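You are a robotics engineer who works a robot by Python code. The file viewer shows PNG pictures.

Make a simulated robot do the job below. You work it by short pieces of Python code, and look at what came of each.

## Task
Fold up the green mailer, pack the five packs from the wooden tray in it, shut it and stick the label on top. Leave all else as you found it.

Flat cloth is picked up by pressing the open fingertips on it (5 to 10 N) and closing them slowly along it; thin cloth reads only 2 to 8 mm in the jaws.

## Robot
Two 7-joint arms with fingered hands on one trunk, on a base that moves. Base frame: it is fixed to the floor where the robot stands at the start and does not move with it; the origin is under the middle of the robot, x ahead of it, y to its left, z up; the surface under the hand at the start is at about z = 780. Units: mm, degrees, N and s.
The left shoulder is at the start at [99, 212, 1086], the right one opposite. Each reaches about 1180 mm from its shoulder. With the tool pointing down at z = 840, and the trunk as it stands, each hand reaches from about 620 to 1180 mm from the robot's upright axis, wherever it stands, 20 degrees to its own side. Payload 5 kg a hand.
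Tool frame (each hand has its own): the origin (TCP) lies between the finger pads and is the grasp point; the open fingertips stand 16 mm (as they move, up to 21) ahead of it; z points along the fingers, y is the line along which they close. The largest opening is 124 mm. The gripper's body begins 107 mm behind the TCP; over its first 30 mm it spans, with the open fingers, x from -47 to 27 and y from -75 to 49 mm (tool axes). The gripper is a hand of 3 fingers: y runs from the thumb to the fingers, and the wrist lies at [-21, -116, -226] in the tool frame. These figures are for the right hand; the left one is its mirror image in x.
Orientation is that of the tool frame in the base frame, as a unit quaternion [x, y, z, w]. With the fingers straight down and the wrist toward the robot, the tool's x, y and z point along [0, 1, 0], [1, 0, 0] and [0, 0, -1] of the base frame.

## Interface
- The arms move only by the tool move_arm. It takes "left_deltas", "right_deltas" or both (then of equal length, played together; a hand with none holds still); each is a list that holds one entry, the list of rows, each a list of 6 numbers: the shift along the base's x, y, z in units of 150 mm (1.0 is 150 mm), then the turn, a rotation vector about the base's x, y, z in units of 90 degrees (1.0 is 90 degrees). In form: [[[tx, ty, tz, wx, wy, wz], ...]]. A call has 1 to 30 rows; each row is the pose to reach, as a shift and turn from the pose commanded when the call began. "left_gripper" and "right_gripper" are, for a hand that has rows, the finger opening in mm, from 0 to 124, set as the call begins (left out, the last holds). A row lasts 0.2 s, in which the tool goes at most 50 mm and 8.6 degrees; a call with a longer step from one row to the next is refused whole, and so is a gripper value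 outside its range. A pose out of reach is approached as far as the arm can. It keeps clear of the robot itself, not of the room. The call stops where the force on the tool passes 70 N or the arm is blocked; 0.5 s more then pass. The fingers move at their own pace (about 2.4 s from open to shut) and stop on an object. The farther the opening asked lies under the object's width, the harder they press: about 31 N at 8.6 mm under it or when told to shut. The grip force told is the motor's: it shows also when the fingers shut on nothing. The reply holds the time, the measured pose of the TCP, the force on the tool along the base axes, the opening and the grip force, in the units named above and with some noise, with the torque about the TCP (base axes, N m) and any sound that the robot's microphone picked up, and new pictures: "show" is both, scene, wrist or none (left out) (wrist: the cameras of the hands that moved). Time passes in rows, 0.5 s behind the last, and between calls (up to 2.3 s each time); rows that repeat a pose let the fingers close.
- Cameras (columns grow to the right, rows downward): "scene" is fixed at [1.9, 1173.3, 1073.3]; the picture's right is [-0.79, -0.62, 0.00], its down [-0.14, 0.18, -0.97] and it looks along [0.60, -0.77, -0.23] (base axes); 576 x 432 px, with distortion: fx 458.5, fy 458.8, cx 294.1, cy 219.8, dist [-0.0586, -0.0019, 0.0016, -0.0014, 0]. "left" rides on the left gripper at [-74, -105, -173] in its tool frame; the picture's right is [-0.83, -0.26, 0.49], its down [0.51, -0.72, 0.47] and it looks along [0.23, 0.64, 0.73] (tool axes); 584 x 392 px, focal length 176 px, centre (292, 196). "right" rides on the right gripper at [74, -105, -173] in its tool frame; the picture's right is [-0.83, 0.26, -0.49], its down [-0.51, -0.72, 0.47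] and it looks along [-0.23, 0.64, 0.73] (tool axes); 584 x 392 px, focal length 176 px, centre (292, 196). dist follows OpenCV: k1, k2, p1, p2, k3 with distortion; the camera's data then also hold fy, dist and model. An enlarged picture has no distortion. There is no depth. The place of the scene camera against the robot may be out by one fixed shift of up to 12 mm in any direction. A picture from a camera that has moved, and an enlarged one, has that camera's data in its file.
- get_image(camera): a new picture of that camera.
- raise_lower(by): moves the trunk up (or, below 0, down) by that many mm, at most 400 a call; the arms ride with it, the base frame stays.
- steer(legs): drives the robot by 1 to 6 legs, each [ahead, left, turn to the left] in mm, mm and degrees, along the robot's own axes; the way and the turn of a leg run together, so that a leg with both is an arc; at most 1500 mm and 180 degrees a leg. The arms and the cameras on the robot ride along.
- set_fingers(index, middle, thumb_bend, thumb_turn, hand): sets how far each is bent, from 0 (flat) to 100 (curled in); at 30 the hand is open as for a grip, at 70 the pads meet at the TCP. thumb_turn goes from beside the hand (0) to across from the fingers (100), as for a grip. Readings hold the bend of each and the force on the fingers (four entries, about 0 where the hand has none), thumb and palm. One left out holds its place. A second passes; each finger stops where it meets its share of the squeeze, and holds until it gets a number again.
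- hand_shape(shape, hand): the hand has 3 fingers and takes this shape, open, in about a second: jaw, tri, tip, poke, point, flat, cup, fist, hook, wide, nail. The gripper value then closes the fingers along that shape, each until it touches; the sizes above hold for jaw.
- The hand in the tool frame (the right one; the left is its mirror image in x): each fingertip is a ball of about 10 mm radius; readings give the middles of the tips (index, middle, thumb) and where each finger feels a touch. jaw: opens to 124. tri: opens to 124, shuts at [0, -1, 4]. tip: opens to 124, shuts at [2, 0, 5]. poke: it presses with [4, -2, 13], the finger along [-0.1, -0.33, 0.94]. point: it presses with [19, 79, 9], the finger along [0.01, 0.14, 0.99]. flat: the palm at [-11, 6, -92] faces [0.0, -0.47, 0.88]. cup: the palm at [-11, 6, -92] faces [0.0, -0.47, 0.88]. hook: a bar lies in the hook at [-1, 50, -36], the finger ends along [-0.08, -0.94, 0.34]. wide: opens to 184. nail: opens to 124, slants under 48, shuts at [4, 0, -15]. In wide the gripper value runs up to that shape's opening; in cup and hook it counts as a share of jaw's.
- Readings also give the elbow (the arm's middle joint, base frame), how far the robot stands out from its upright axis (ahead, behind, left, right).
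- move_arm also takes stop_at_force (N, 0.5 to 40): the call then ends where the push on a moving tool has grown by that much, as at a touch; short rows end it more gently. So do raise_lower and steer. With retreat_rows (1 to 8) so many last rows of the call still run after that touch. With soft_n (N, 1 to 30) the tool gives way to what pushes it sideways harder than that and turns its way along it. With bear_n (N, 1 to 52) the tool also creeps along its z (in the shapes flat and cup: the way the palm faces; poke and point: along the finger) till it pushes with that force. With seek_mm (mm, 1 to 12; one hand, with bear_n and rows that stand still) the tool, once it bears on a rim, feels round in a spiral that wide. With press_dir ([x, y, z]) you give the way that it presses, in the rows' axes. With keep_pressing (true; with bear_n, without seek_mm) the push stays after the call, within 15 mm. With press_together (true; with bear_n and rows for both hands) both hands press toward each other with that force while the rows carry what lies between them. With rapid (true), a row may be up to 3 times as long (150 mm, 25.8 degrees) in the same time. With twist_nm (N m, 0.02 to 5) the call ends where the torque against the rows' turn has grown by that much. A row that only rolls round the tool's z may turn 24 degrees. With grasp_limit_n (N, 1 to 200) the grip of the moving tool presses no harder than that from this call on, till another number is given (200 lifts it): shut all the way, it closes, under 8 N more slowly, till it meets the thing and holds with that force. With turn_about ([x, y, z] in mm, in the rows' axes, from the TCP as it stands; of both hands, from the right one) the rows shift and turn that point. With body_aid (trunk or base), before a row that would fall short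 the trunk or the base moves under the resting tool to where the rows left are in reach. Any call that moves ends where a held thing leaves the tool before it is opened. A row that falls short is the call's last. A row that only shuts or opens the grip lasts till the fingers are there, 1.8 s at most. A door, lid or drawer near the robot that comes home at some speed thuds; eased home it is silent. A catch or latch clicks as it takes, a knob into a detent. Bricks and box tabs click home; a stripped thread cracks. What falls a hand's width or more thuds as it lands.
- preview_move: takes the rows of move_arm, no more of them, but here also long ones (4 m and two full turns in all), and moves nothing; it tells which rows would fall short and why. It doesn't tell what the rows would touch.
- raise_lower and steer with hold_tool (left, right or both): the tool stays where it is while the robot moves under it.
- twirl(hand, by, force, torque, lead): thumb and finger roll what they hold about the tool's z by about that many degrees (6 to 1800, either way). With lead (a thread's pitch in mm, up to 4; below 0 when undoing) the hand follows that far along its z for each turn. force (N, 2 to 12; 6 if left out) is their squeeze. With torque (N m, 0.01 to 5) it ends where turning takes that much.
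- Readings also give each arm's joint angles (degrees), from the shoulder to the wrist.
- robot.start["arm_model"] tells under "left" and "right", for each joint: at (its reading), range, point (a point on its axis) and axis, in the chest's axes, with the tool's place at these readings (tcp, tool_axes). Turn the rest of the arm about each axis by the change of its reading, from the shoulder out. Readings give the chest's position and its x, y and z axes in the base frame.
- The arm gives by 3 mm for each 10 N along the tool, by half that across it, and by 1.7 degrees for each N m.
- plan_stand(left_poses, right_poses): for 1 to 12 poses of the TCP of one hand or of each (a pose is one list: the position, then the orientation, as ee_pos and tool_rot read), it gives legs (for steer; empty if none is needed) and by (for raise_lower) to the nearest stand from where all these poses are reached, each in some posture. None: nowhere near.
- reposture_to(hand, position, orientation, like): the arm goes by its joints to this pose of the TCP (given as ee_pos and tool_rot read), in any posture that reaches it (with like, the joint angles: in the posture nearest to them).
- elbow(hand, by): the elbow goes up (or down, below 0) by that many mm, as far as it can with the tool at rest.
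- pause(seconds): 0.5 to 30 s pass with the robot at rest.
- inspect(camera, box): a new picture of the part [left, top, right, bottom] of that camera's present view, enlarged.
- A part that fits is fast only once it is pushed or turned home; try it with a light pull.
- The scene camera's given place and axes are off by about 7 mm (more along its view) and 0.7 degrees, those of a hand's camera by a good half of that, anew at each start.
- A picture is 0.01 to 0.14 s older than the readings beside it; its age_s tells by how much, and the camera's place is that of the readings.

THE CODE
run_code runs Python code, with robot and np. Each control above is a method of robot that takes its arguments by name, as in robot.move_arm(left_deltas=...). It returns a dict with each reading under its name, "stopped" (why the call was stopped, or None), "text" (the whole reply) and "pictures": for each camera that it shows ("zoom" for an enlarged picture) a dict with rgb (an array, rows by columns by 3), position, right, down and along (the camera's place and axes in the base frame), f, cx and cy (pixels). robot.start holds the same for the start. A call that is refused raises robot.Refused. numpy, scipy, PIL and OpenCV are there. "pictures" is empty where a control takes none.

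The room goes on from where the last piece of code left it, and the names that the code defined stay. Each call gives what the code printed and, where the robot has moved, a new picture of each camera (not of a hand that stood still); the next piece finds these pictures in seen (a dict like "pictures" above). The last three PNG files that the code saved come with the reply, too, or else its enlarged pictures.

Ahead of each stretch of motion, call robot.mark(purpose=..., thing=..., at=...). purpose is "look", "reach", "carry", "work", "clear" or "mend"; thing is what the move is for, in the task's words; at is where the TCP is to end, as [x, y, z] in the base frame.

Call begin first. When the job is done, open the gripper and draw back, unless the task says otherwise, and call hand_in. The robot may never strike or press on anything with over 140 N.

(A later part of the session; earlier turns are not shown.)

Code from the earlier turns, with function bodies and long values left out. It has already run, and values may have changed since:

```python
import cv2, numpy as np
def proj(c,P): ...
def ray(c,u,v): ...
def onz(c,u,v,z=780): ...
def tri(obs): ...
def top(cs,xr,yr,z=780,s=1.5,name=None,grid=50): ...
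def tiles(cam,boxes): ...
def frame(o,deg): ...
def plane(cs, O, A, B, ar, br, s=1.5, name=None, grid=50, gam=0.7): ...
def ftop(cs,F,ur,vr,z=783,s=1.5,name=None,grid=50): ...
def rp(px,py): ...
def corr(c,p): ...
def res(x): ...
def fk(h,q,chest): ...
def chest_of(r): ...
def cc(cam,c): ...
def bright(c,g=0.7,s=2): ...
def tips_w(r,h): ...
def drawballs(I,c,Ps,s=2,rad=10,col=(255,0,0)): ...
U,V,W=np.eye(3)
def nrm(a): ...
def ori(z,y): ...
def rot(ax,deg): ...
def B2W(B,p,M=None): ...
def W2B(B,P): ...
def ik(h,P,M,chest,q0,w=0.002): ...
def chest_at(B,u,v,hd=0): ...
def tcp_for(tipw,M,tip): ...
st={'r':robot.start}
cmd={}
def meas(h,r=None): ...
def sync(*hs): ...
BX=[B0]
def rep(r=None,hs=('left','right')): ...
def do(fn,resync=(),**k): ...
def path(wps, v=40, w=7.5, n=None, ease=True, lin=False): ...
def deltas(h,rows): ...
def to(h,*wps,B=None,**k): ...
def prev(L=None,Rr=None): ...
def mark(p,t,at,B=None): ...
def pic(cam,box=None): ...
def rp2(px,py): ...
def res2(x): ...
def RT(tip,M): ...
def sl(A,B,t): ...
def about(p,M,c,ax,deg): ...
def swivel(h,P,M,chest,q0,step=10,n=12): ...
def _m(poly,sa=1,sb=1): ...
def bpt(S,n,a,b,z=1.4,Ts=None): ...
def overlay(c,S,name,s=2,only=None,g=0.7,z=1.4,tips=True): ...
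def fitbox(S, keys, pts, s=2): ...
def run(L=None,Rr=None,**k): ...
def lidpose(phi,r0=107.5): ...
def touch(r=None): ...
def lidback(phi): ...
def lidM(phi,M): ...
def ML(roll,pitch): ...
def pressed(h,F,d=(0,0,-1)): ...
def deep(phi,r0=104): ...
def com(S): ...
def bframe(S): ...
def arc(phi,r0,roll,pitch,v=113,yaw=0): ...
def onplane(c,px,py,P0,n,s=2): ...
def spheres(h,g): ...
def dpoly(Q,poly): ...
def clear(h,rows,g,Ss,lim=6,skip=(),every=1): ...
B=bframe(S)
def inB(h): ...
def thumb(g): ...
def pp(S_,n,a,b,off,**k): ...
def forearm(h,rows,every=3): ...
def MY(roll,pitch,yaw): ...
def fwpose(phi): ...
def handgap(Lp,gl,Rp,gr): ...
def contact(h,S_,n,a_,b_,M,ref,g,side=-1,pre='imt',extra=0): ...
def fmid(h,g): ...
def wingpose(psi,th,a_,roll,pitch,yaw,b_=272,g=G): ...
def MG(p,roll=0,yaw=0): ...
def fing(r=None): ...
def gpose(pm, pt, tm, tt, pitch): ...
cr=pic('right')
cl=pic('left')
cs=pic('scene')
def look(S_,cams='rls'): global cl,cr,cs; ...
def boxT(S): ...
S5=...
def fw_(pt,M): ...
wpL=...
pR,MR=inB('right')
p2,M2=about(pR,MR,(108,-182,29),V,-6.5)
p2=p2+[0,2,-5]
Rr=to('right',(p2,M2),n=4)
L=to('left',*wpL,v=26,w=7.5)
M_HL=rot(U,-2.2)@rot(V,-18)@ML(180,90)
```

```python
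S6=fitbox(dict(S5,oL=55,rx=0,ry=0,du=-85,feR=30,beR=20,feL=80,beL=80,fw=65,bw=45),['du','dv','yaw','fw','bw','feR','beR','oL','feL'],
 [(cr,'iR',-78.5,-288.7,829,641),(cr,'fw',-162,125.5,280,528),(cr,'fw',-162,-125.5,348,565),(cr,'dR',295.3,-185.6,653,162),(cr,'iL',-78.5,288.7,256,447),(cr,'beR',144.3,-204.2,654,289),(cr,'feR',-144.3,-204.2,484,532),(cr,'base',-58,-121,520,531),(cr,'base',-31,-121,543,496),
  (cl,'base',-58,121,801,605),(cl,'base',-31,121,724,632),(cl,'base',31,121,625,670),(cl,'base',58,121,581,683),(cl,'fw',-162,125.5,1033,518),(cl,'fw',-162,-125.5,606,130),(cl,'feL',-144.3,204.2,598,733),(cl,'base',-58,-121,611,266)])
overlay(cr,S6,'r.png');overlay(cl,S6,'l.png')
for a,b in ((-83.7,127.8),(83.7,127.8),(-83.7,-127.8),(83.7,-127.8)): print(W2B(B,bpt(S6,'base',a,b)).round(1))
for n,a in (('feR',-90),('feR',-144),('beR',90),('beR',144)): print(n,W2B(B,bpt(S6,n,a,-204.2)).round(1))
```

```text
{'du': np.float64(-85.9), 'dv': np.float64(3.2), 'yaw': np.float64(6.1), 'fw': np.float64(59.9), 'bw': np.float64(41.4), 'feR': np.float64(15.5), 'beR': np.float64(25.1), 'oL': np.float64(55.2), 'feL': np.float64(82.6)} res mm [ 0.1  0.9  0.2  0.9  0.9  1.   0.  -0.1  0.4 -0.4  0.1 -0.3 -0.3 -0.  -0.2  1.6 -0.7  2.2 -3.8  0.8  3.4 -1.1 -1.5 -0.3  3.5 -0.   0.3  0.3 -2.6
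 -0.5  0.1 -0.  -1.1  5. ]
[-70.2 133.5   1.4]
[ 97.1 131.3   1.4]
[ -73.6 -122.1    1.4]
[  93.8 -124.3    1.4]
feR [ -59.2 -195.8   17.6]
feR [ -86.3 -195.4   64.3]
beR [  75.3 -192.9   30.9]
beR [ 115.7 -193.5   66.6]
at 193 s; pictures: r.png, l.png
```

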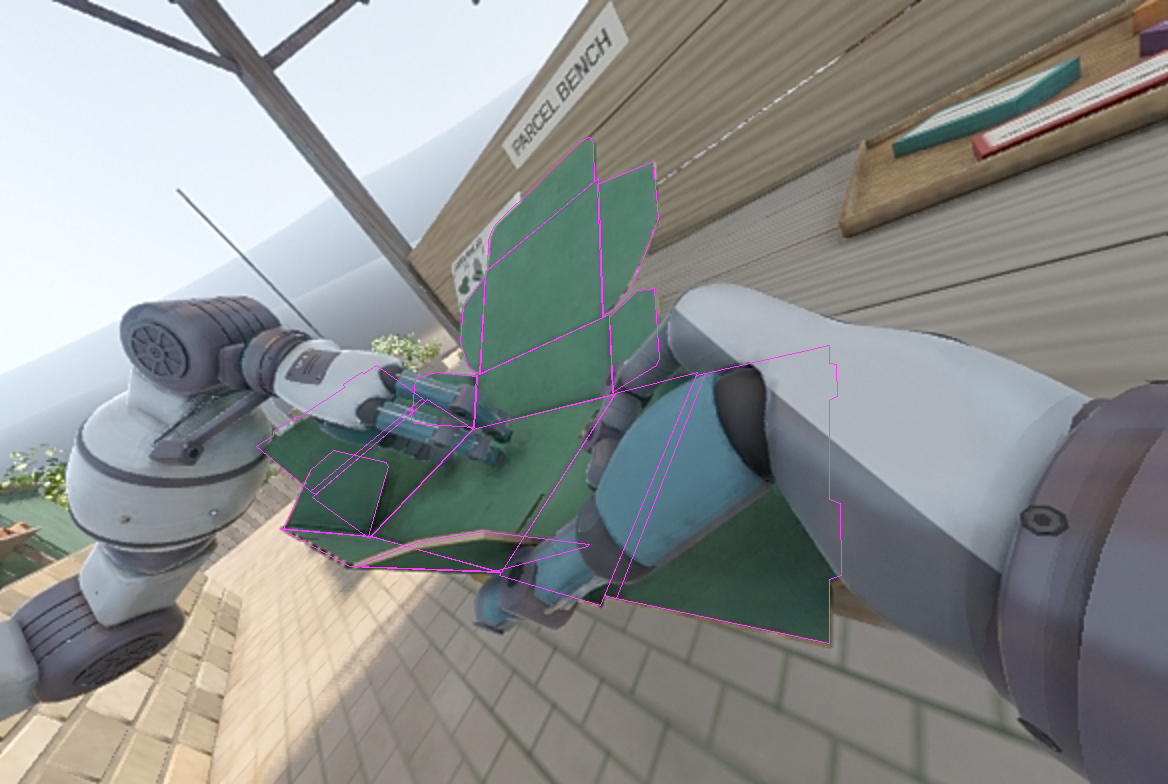

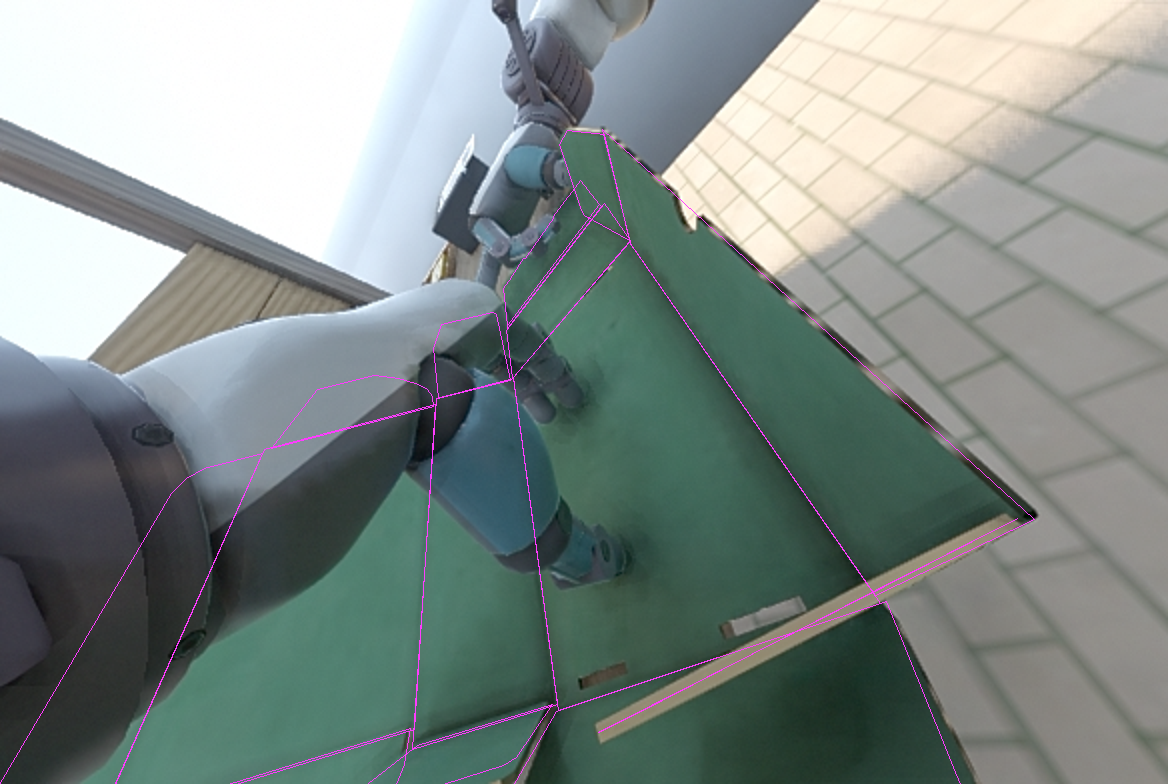

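```python
S=dict(S6,beL=80);B=bframe(S);BX[0]=B
tm,tt=[np.array(x) for x in st['r']['right_fingertips'][1:]]
print(W2B(B,tips_w(st['r'],'right')).round(1))
g1=gpose((102,-172,46),(-100.5,-171,44),tm,tt,16);g2=gpose((104,-145,46),(-98.5,-145,44),tm,tt,14);g3=gpose((105.5,-119,46),(-97,-119,44),tm,tt,14)
print([g[2:] for g in (g1,g2,g3)])
sync('right')
Rr=to('right',g1[:2],g2[:2],g3[:2],v=7,w=2.5);print(len(Rr))
forearm('right',Rr,6)
mark('work','front and back wall of the green mailer',g3[0])
r=run(None,Rr,stop_at_force=12);fing()
look(dict(S,fw=88,bw=78,feR=25,beR=30))
```

```text
[[ -36.2 -204.8   30.5]
 [  99.5 -178.    26.4]
 [-103.1 -178.1   25.5]]
[(array([-12. ,   1.5]), np.float64(0.2)), (array([-12. ,   1.8]), np.float64(0.2)), (array([-12. ,   1.8]), np.float64(0.2))]
12
  forearm 0 20 0.0 [77, 54, -50, 90, 142, -35, -13] [-570, -581, 90]
  forearm 6 15 0.0 [76, 51, -48, 90, 144, -34, -13] [-565, -567, 72]
  forearm 11 15 0.0 [76, 50, -50, 92, 143, -31, -12] [-556, -558, 68]
t 196.2 stopped None []
  left tcp [ 9.9 22.8 19.7] err [-0.8 -0.   9.1] 0.2 F [-2.3  0.5 22.8] gap 83.7 grip 1.1 ff [8.6, 0.1, 0.0, 0.0, 13.6, 0.0]
    tips [[5.9, -29.4, 14.5], [28.2, -28.9, 21.9], [12.9, 78.0, 16.2]] q [89.9, 31.2, -47.2, 99.5, 68.3, -71.8, -38.1] elb [-293.  473.   73.]
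  right tcp [ -14.2 -118.5   36.3] err [-1.6 -2.8  0.4] 0.5 F [-2.3 -4.9 -1.6] gap 58.3 grip 2.3 ff [0.0, 1.9, 0.0, 0.0, 2.9, 0.0]
    tips [[-32.0, -148.7, 46.8], [106.1, -124.9, 48.0], [-99.8, -119.7, 50.0]] q [74.7, 49.1, -46.8, 92.5, 139.7, -31.2, -9.7] elb [-530. -504.   57.]
['left_bend: [43.0, 43.0, 43.0, 100.0]', 'left_fingertips: [[-6.8, 51.9, 4.9], [16.7, 52.0, 4.9], [3.1, -55.3, 2.9]]', 'left_touch: [[-11.5, 57.4, 15.2], -, [-2.0, -62.2, 13.3]]', 'right_bend: [85.0, 7.0, 35.0, 84.0]', 'right_fingertips: [[6.8, -17.5, -31.5], [-17.0, 119.2, -11.8], [31.6, -80.7, -2.6]]', 'right_touch: [-, [-17.7, 121.1, -4.7], [29.1, -69.5, -10.1]]']
at 196 s; pictures: scene, right, r.png, l.png, s.png
```

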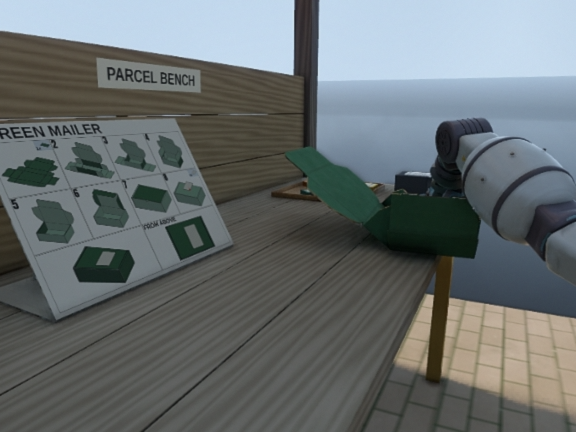

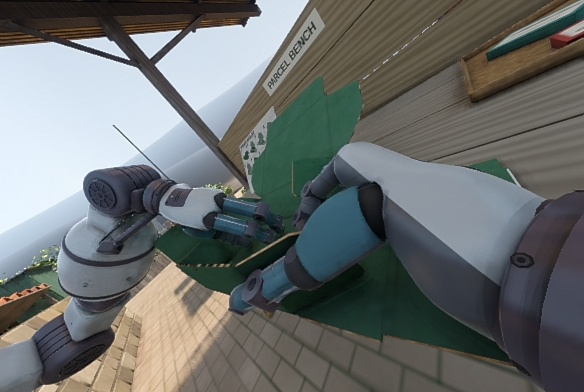

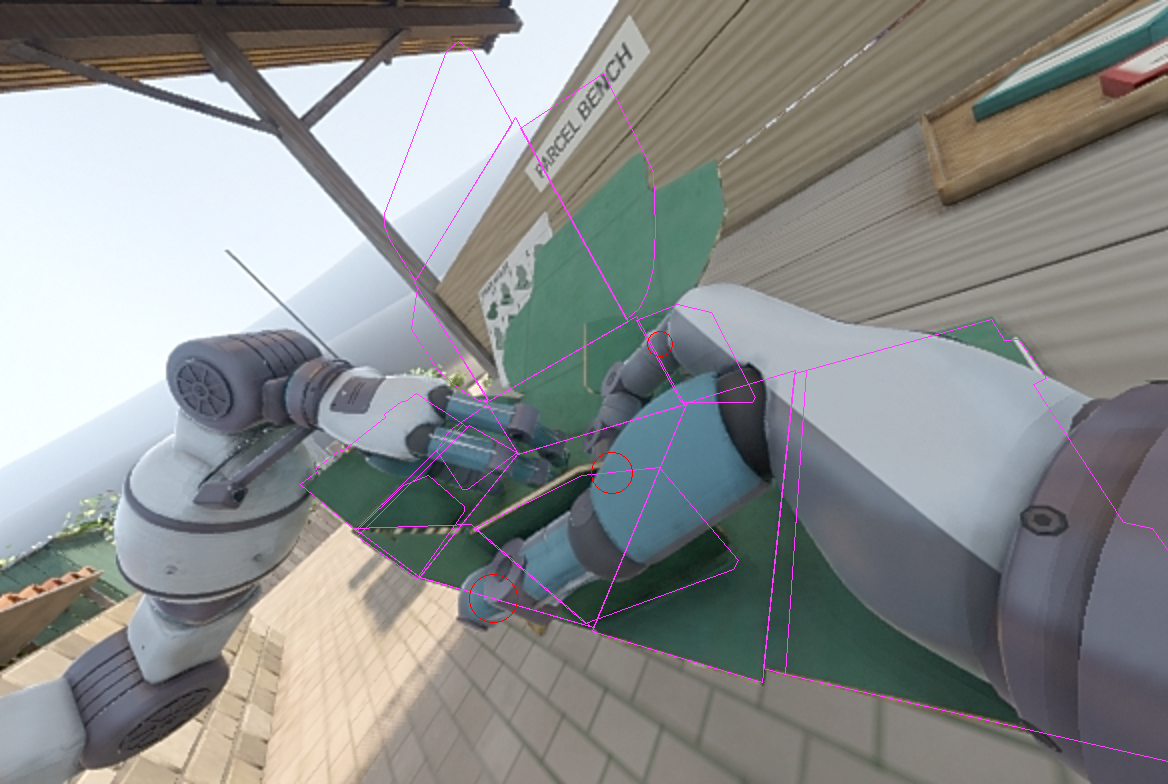

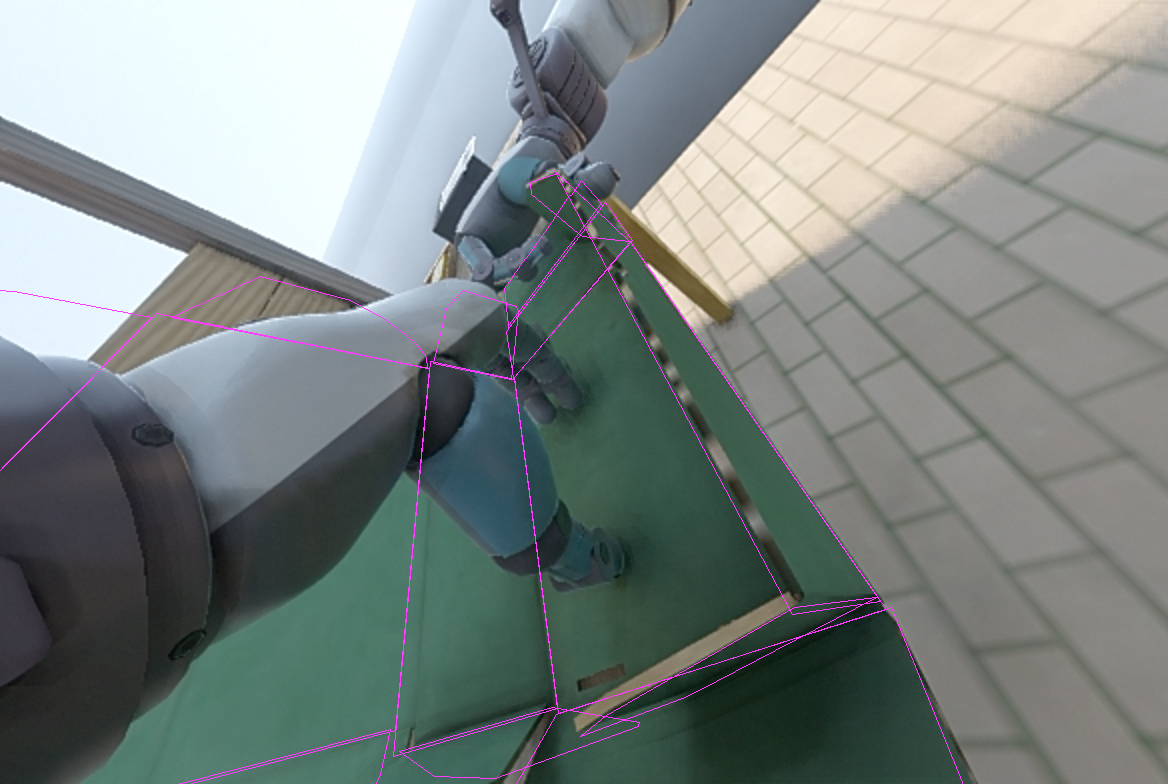

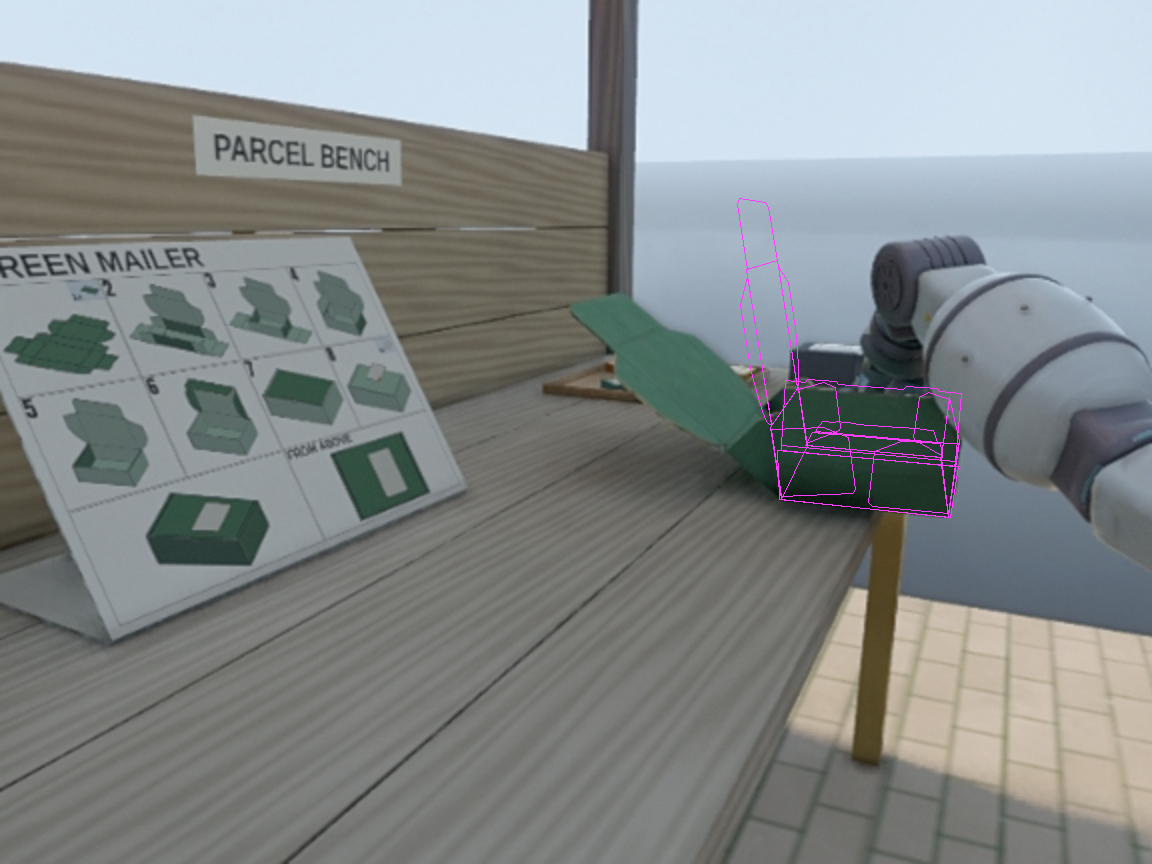

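```python
S=fitbox(dict(S,fw=86,bw=37,feR=28,beR=110),['fw','bw'],[(cr,'dR',295.3,-185.6,716,162),(cs,'tuck',399.5,93,569,309),(cl,'fw',-162,125.5,800,597),(cr,'fw',-162,-125.5,476,532)])
def bwp(al,s,n,v): a=np.radians(al);return np.array([83.7+s*np.cos(a)-n*np.sin(a),v,1.4+s*np.sin(a)+n*np.cos(a)])
al=S['bw']
r=do(robot.set_fingers,middle=1,hand='right');fing()
tt=np.array(r['right_fingertips'][2]);tm=np.array([-15,130,-22.5])
def gp2(pm,pt,pitch):
    p,M,x,d=gpose(pm,pt,tm,tt,pitch);print(np.round(pm),x,d);return (np.array(pm)-M@tm,M)
wp=[gp2(bwp(al,44,4,-140),(-98,-119,42),14),gp2(bwp(al,37,-11,-137),(-98,-119,35),15),gp2(bwp(al,37,-11,-117),(-98,-118,33),15)]
Rr=to('right',*wp,v=5,w=1.6);print(len(Rr));forearm('right',Rr,4)
```

```text
{'fw': np.float64(86.7), 'bw': np.float64(36.5)} res mm [ 1.5  0.5 -0.5 -1.6  0.5  3.2 -3.3 -1.5]
['left_bend: [43.0, 43.0, 43.0, 100.0]', 'left_fingertips: [[-6.8, 51.9, 4.9], [16.7, 52.0, 4.9], [3.1, -55.3, 2.9]]', 'left_touch: [[-11.6, 56.6, 15.0], -, [-2.6, -60.8, 14.0]]', 'right_bend: [85.0, 0.0, 35.0, 82.0]', 'right_fingertips: [[6.8, -17.5, -31.5], [-15.5, 131.0, -24.0], [33.2, -82.9, -3.4]]', 'right_touch: [-, [-15.2, 132.4, -15.8], [16.3, -37.4, -74.0]]']
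[ 117. -140.   31.] [-8.4  0.3] 3.1
[ 120. -137.   15.] [-5.9  1.9] -0.6
[ 120. -117.   15.] [-6.4  6.8] 0.4
10
  forearm 0 15 0.0 [75, 49, -47, 92, 140, -31, -9] [-560, -555, 59]
  forearm 4 14 0.0 [76, 50, -51, 92, 139, -29, -5] [-561, -562, 67]
  forearm 8 -3 0.0 [78, 48, -52, 89, 139, -35, -5] [-545, -550, 66]
  forearm 9 -5 0.0 [78, 48, -52, 88, 139, -36, -6] [-543, -548, 66]
at 197 s; pictures: scene
```

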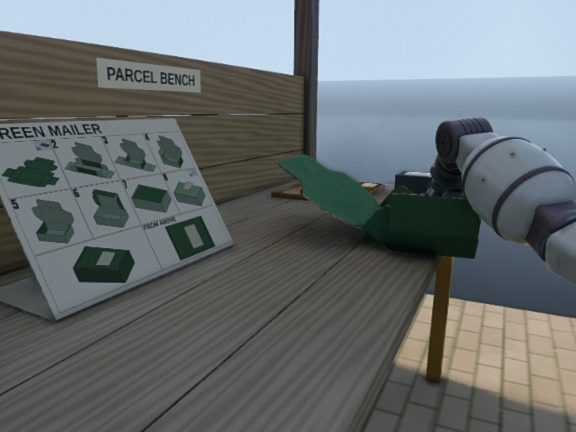

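```python
rep();look(dict(S,bw=30,beR=100))
```

```text
t 197.1 stopped None []
  left tcp [10.  22.9 19.7] err [-0.7  0.   9.1] 0.2 F [-1.2 -1.  21.6] gap 83.7 grip 0.4 ff [8.2, 0.0, 0.0, 0.0, 13.9, 0.1]
    tips [[6.2, -29.3, 14.5], [28.4, -28.7, 22.0], [12.7, 78.1, 16.2]] q [89.9, 31.2, -47.2, 99.5, 68.2, -71.8, -38.1] elb [-293.  473.   73.]
  right tcp [ -14.1 -115.9   36.9] err [-1.5 -0.3  1. ] 0.5 F [-1.9 -2.7 -0.2] gap 59.8 grip 1.5 ff [0.1, 1.2, 0.0, 0.1, 1.6, 0.1]
    tips [[-31.9, -146.2, 47.5], [117.7, -132.5, 55.3], [-102.2, -117.9, 52.0]] q [74.8, 49.1, -47.0, 92.5, 139.6, -31.2, -9.6] elb [-531. -501.   60.]
at 197 s; pictures: r.png, l.png, s.png
```

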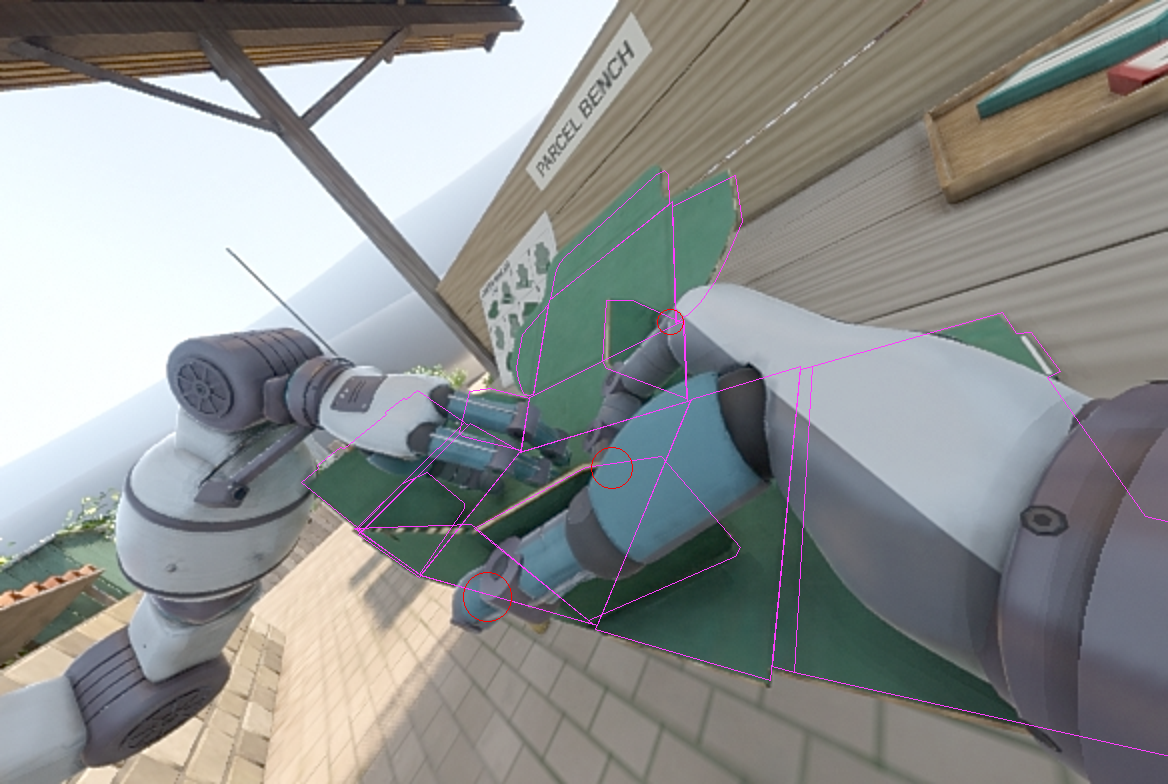

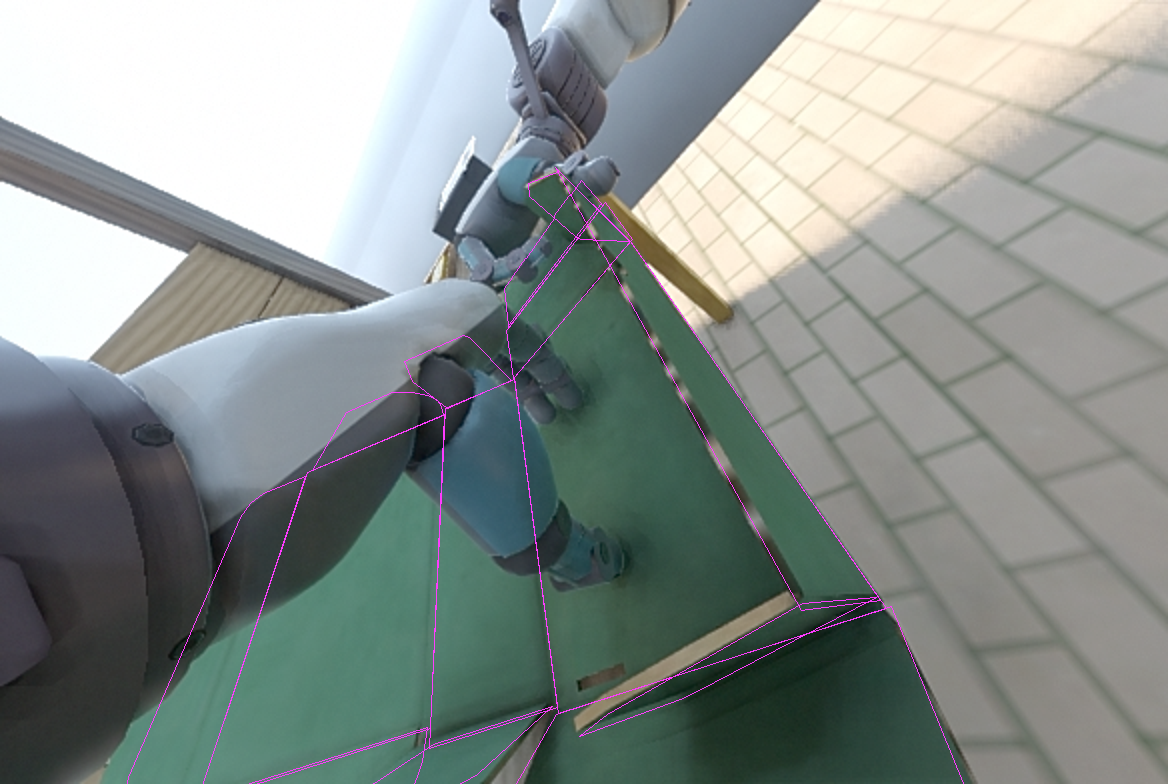

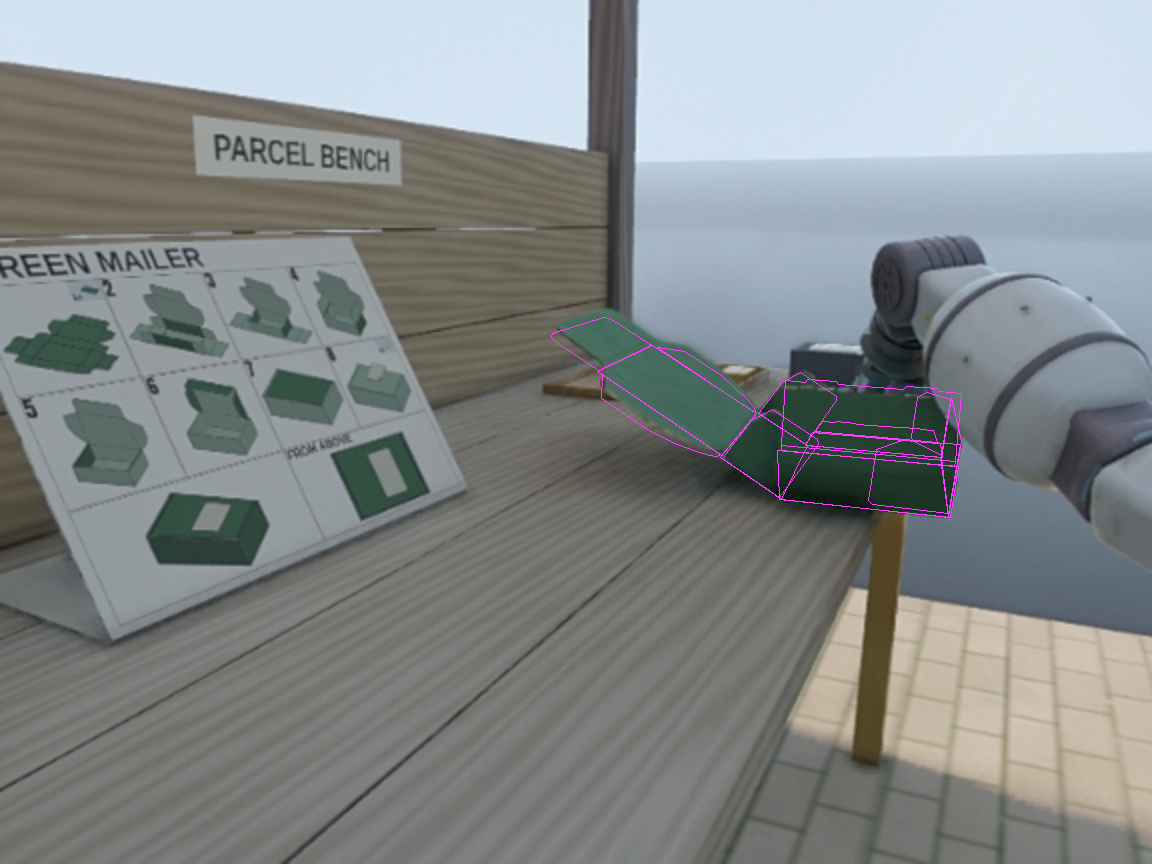

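```python
al=34;tt=np.array(st['r']['right_fingertips'][2]);tm=np.array([-15.5,131,-24])
wp=[gp2((119,-151,50),(-101,-122,48),16),gp2((121,-152,26),(-99,-121,38),19),gp2((122,-141,13.5),(-98,-120,32),22),gp2((122,-117,13.5),(-98,-118,32),22)]
Rr=to('right',*wp,v=6,w=1.8);print(len(Rr));forearm('right',Rr,4)
mark('mend','back wall of the green mailer',wp[-1][0])
r=run(None,Rr,stop_at_force=12);fing()
look(dict(S,bw=40,beR=50))
```

```text
[ 119 -151   50] [-11.8  -2.1] -1.6
[ 121 -152   26] [-7.7 -1.3] -2.2
[ 122. -141.   14.] [-5.5  2.3] -1.4
[ 122. -117.   14.] [-5.4  8. ] -0.4
13
  forearm 0 18 0.0 [75, 49, -47, 92, 139, -31, -9] [-560, -557, 60]
  forearm 4 29 0.0 [77, 52, -51, 94, 134, -26, -2] [-564, -571, 78]
  forearm 8 26 0.0 [81, 52, -56, 93, 128, -29, 4] [-549, -571, 94]
  forearm 12 16 0.0 [82, 49, -55, 89, 130, -36, 0] [-534, -556, 87]
t 198.5 stopped stopped in row 5 (right hand): the held thing left the tool; the commanded pose is now the measured one []
  left tcp [ 9.9 23.  19.7] err [-0.8  0.2  9.1] 0.2 F [-1.7  0.1 22. ] gap 83.6 grip 0.8 ff [8.5, 0.0, 0.0, 0.0, 13.6, 0.1]
    tips [[6.0, -29.7, 14.2], [28.4, -28.6, 22.0], [12.3, 77.6, 16.5]] q [89.9, 31.2, -47.2, 99.5, 68.2, -71.9, -38.1] elb [-293.  473.   73.]
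  right tcp [ -15.1 -126.8   34. ] err [0. 0. 0.] 0.0 F [-1.   0.2  0.8] gap 58.2 grip 0.0 ff [0.1, 0.3, 0.0, 0.1, 0.9, 0.0]
    tips [[-34.6, -155.7, 45.6], [114.1, -148.9, 49.2], [-101.4, -122.9, 47.8]] q [74.7, 51.2, -48.1, 94.7, 137.5, -26.7, -7.2] elb [-539. -516.   67.]
['left_bend: [42.0, 43.0, 43.0, 100.0]', 'left_fingertips: [[-7.0, 52.4, 5.2], [16.7, 52.0, 4.9], [2.9, -54.6, 2.5]]', 'left_touch: [[-11.8, 56.7, 15.5], -, [-2.5, -61.0, 14.6]]', 'right_bend: [85.0, 1.0, 35.0, 86.0]', 'right_fingertips: [[6.8, -17.5, -31.5], [-17.5, 129.0, -21.6], [31.2, -81.6, -2.6]]', 'right_touch: [-, [-11.0, 128.2, -15.3], [15.9, -34.2, -76.8]]']
at 199 s; pictures: scene, right, r.png, l.png, s.png
```

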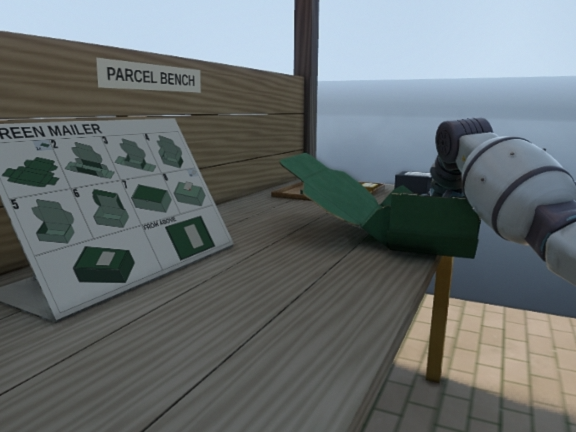

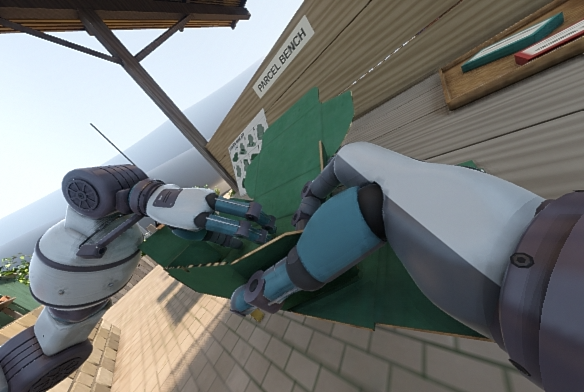

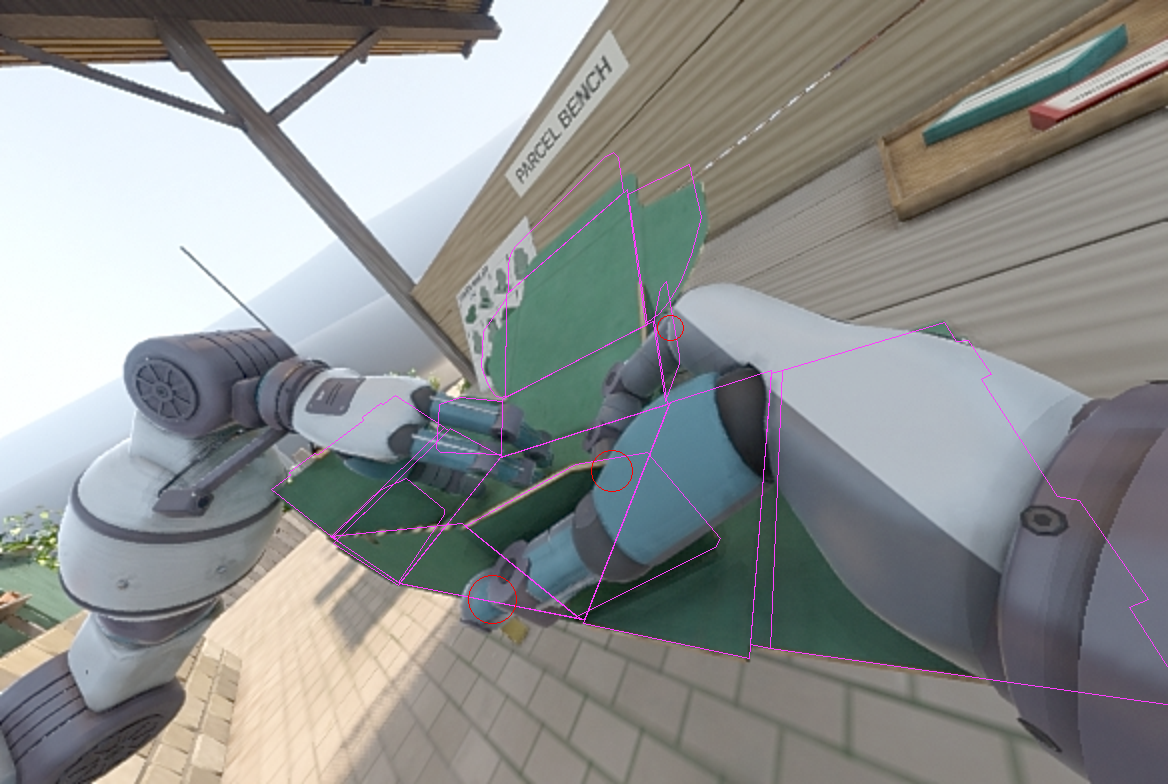

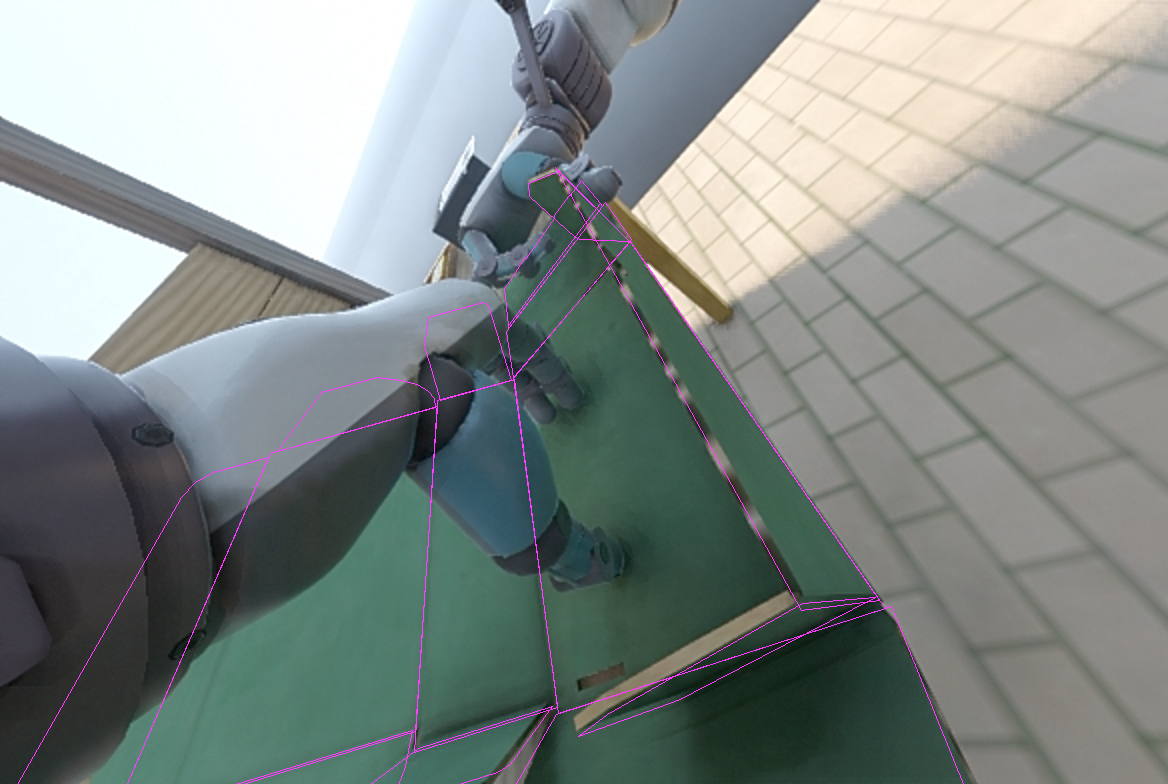

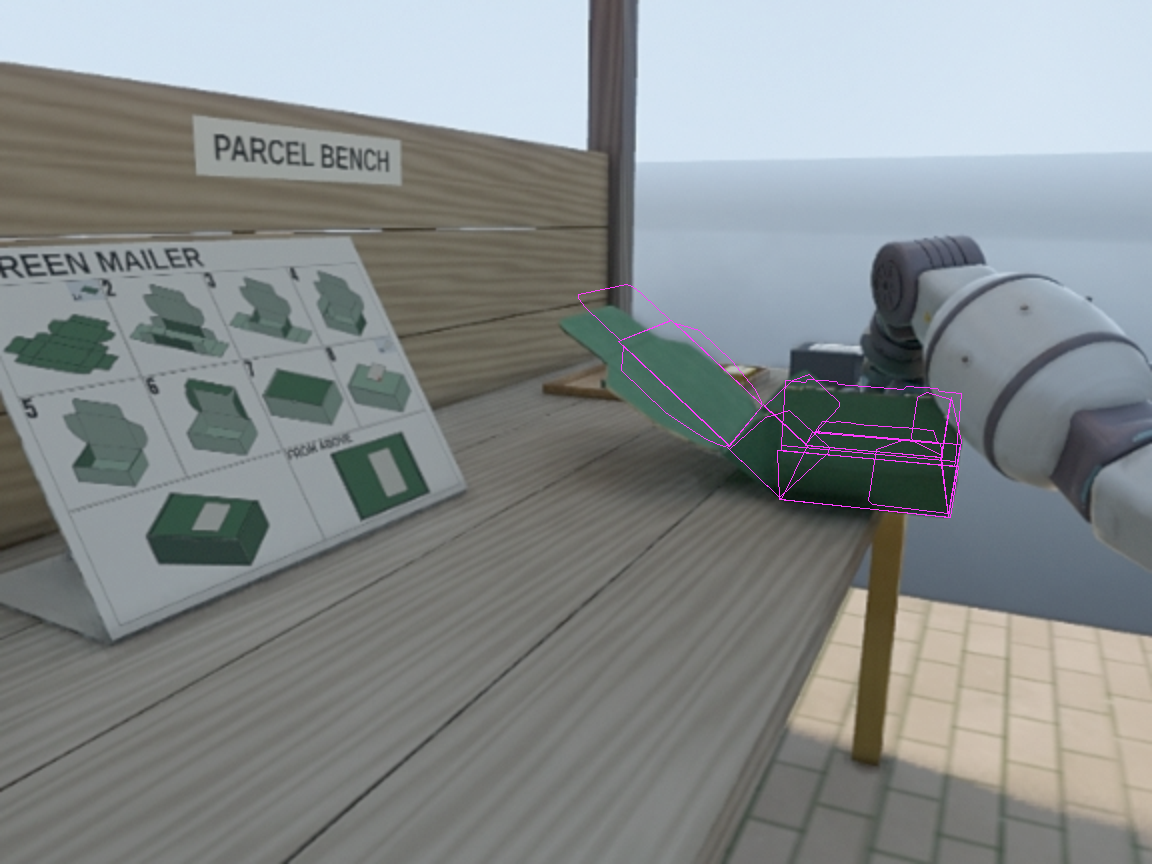

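```python
tm=np.array([-16.5,130,-22.5])
wp=[gp2((121,-153,28),(-99,-121,38),19),gp2((122.5,-141,13.5),(-97,-120,31),22),gp2((122.5,-117,13.5),(-97,-118,31),22)]
Rr=to('right',*wp,v=6,w=1.8);print(len(Rr))
r=run(None,Rr,stop_at_force=12);fing()
look(dict(S,bw=36,beR=55))
```

```text
[ 121 -153   28] [-8.7 -2.1] -3.1
[ 122. -141.   14.] [-6.2  1.8] -1.7
[ 122. -117.   14.] [-6.2  7.5] -0.7
10
t 199.2 stopped stopped in row 1 (right hand): the held thing left the tool; the commanded pose is now the measured one []
  left tcp [10.  22.9 19.7] err [-0.7  0.   9.1] 0.2 F [-1.6 -0.8 21.9] gap 83.6 grip 0.9 ff [8.3, 0.0, 0.0, 0.0, 13.7, 0.0]
    tips [[6.0, -29.3, 14.0], [28.4, -28.7, 22.0], [12.4, 77.4, 16.5]] q [89.9, 31.2, -47.2, 99.5, 68.2, -71.9, -38.1] elb [-293.  473.   73.]
  right tcp [ -15.1 -127.4   34.4] err [0. 0. 0.] 0.0 F [-0.9 -1.2  1.2] gap 57.7 grip 0.8 ff [0.1, 0.5, 0.0, 0.0, 0.7, 0.0]
    tips [[-34.6, -156.2, 45.9], [114.6, -148.8, 51.4], [-100.8, -126.2, 43.2]] q [74.6, 51.2, -48.0, 94.7, 137.5, -26.7, -7.3] elb [-540. -516.   66.]
['left_bend: [42.0, 43.0, 43.0, 100.0]', 'left_fingertips: [[-7.1, 51.9, 5.3], [16.7, 52.0, 4.9], [2.9, -54.6, 2.5]]', 'left_touch: [[-11.9, 57.4, 15.1], -, [-2.4, -60.8, 14.5]]', 'right_bend: [85.0, 1.0, 36.0, 86.0]', 'right_fingertips: [[6.8, -17.5, -31.5], [-16.0, 129.9, -21.1], [25.8, -82.1, -4.0]]', 'right_touch: [-, [-9.8, 128.0, -15.3], [16.6, -34.4, -76.6]]']
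at 199 s; pictures: scene, r.png, l.png, s.png
```

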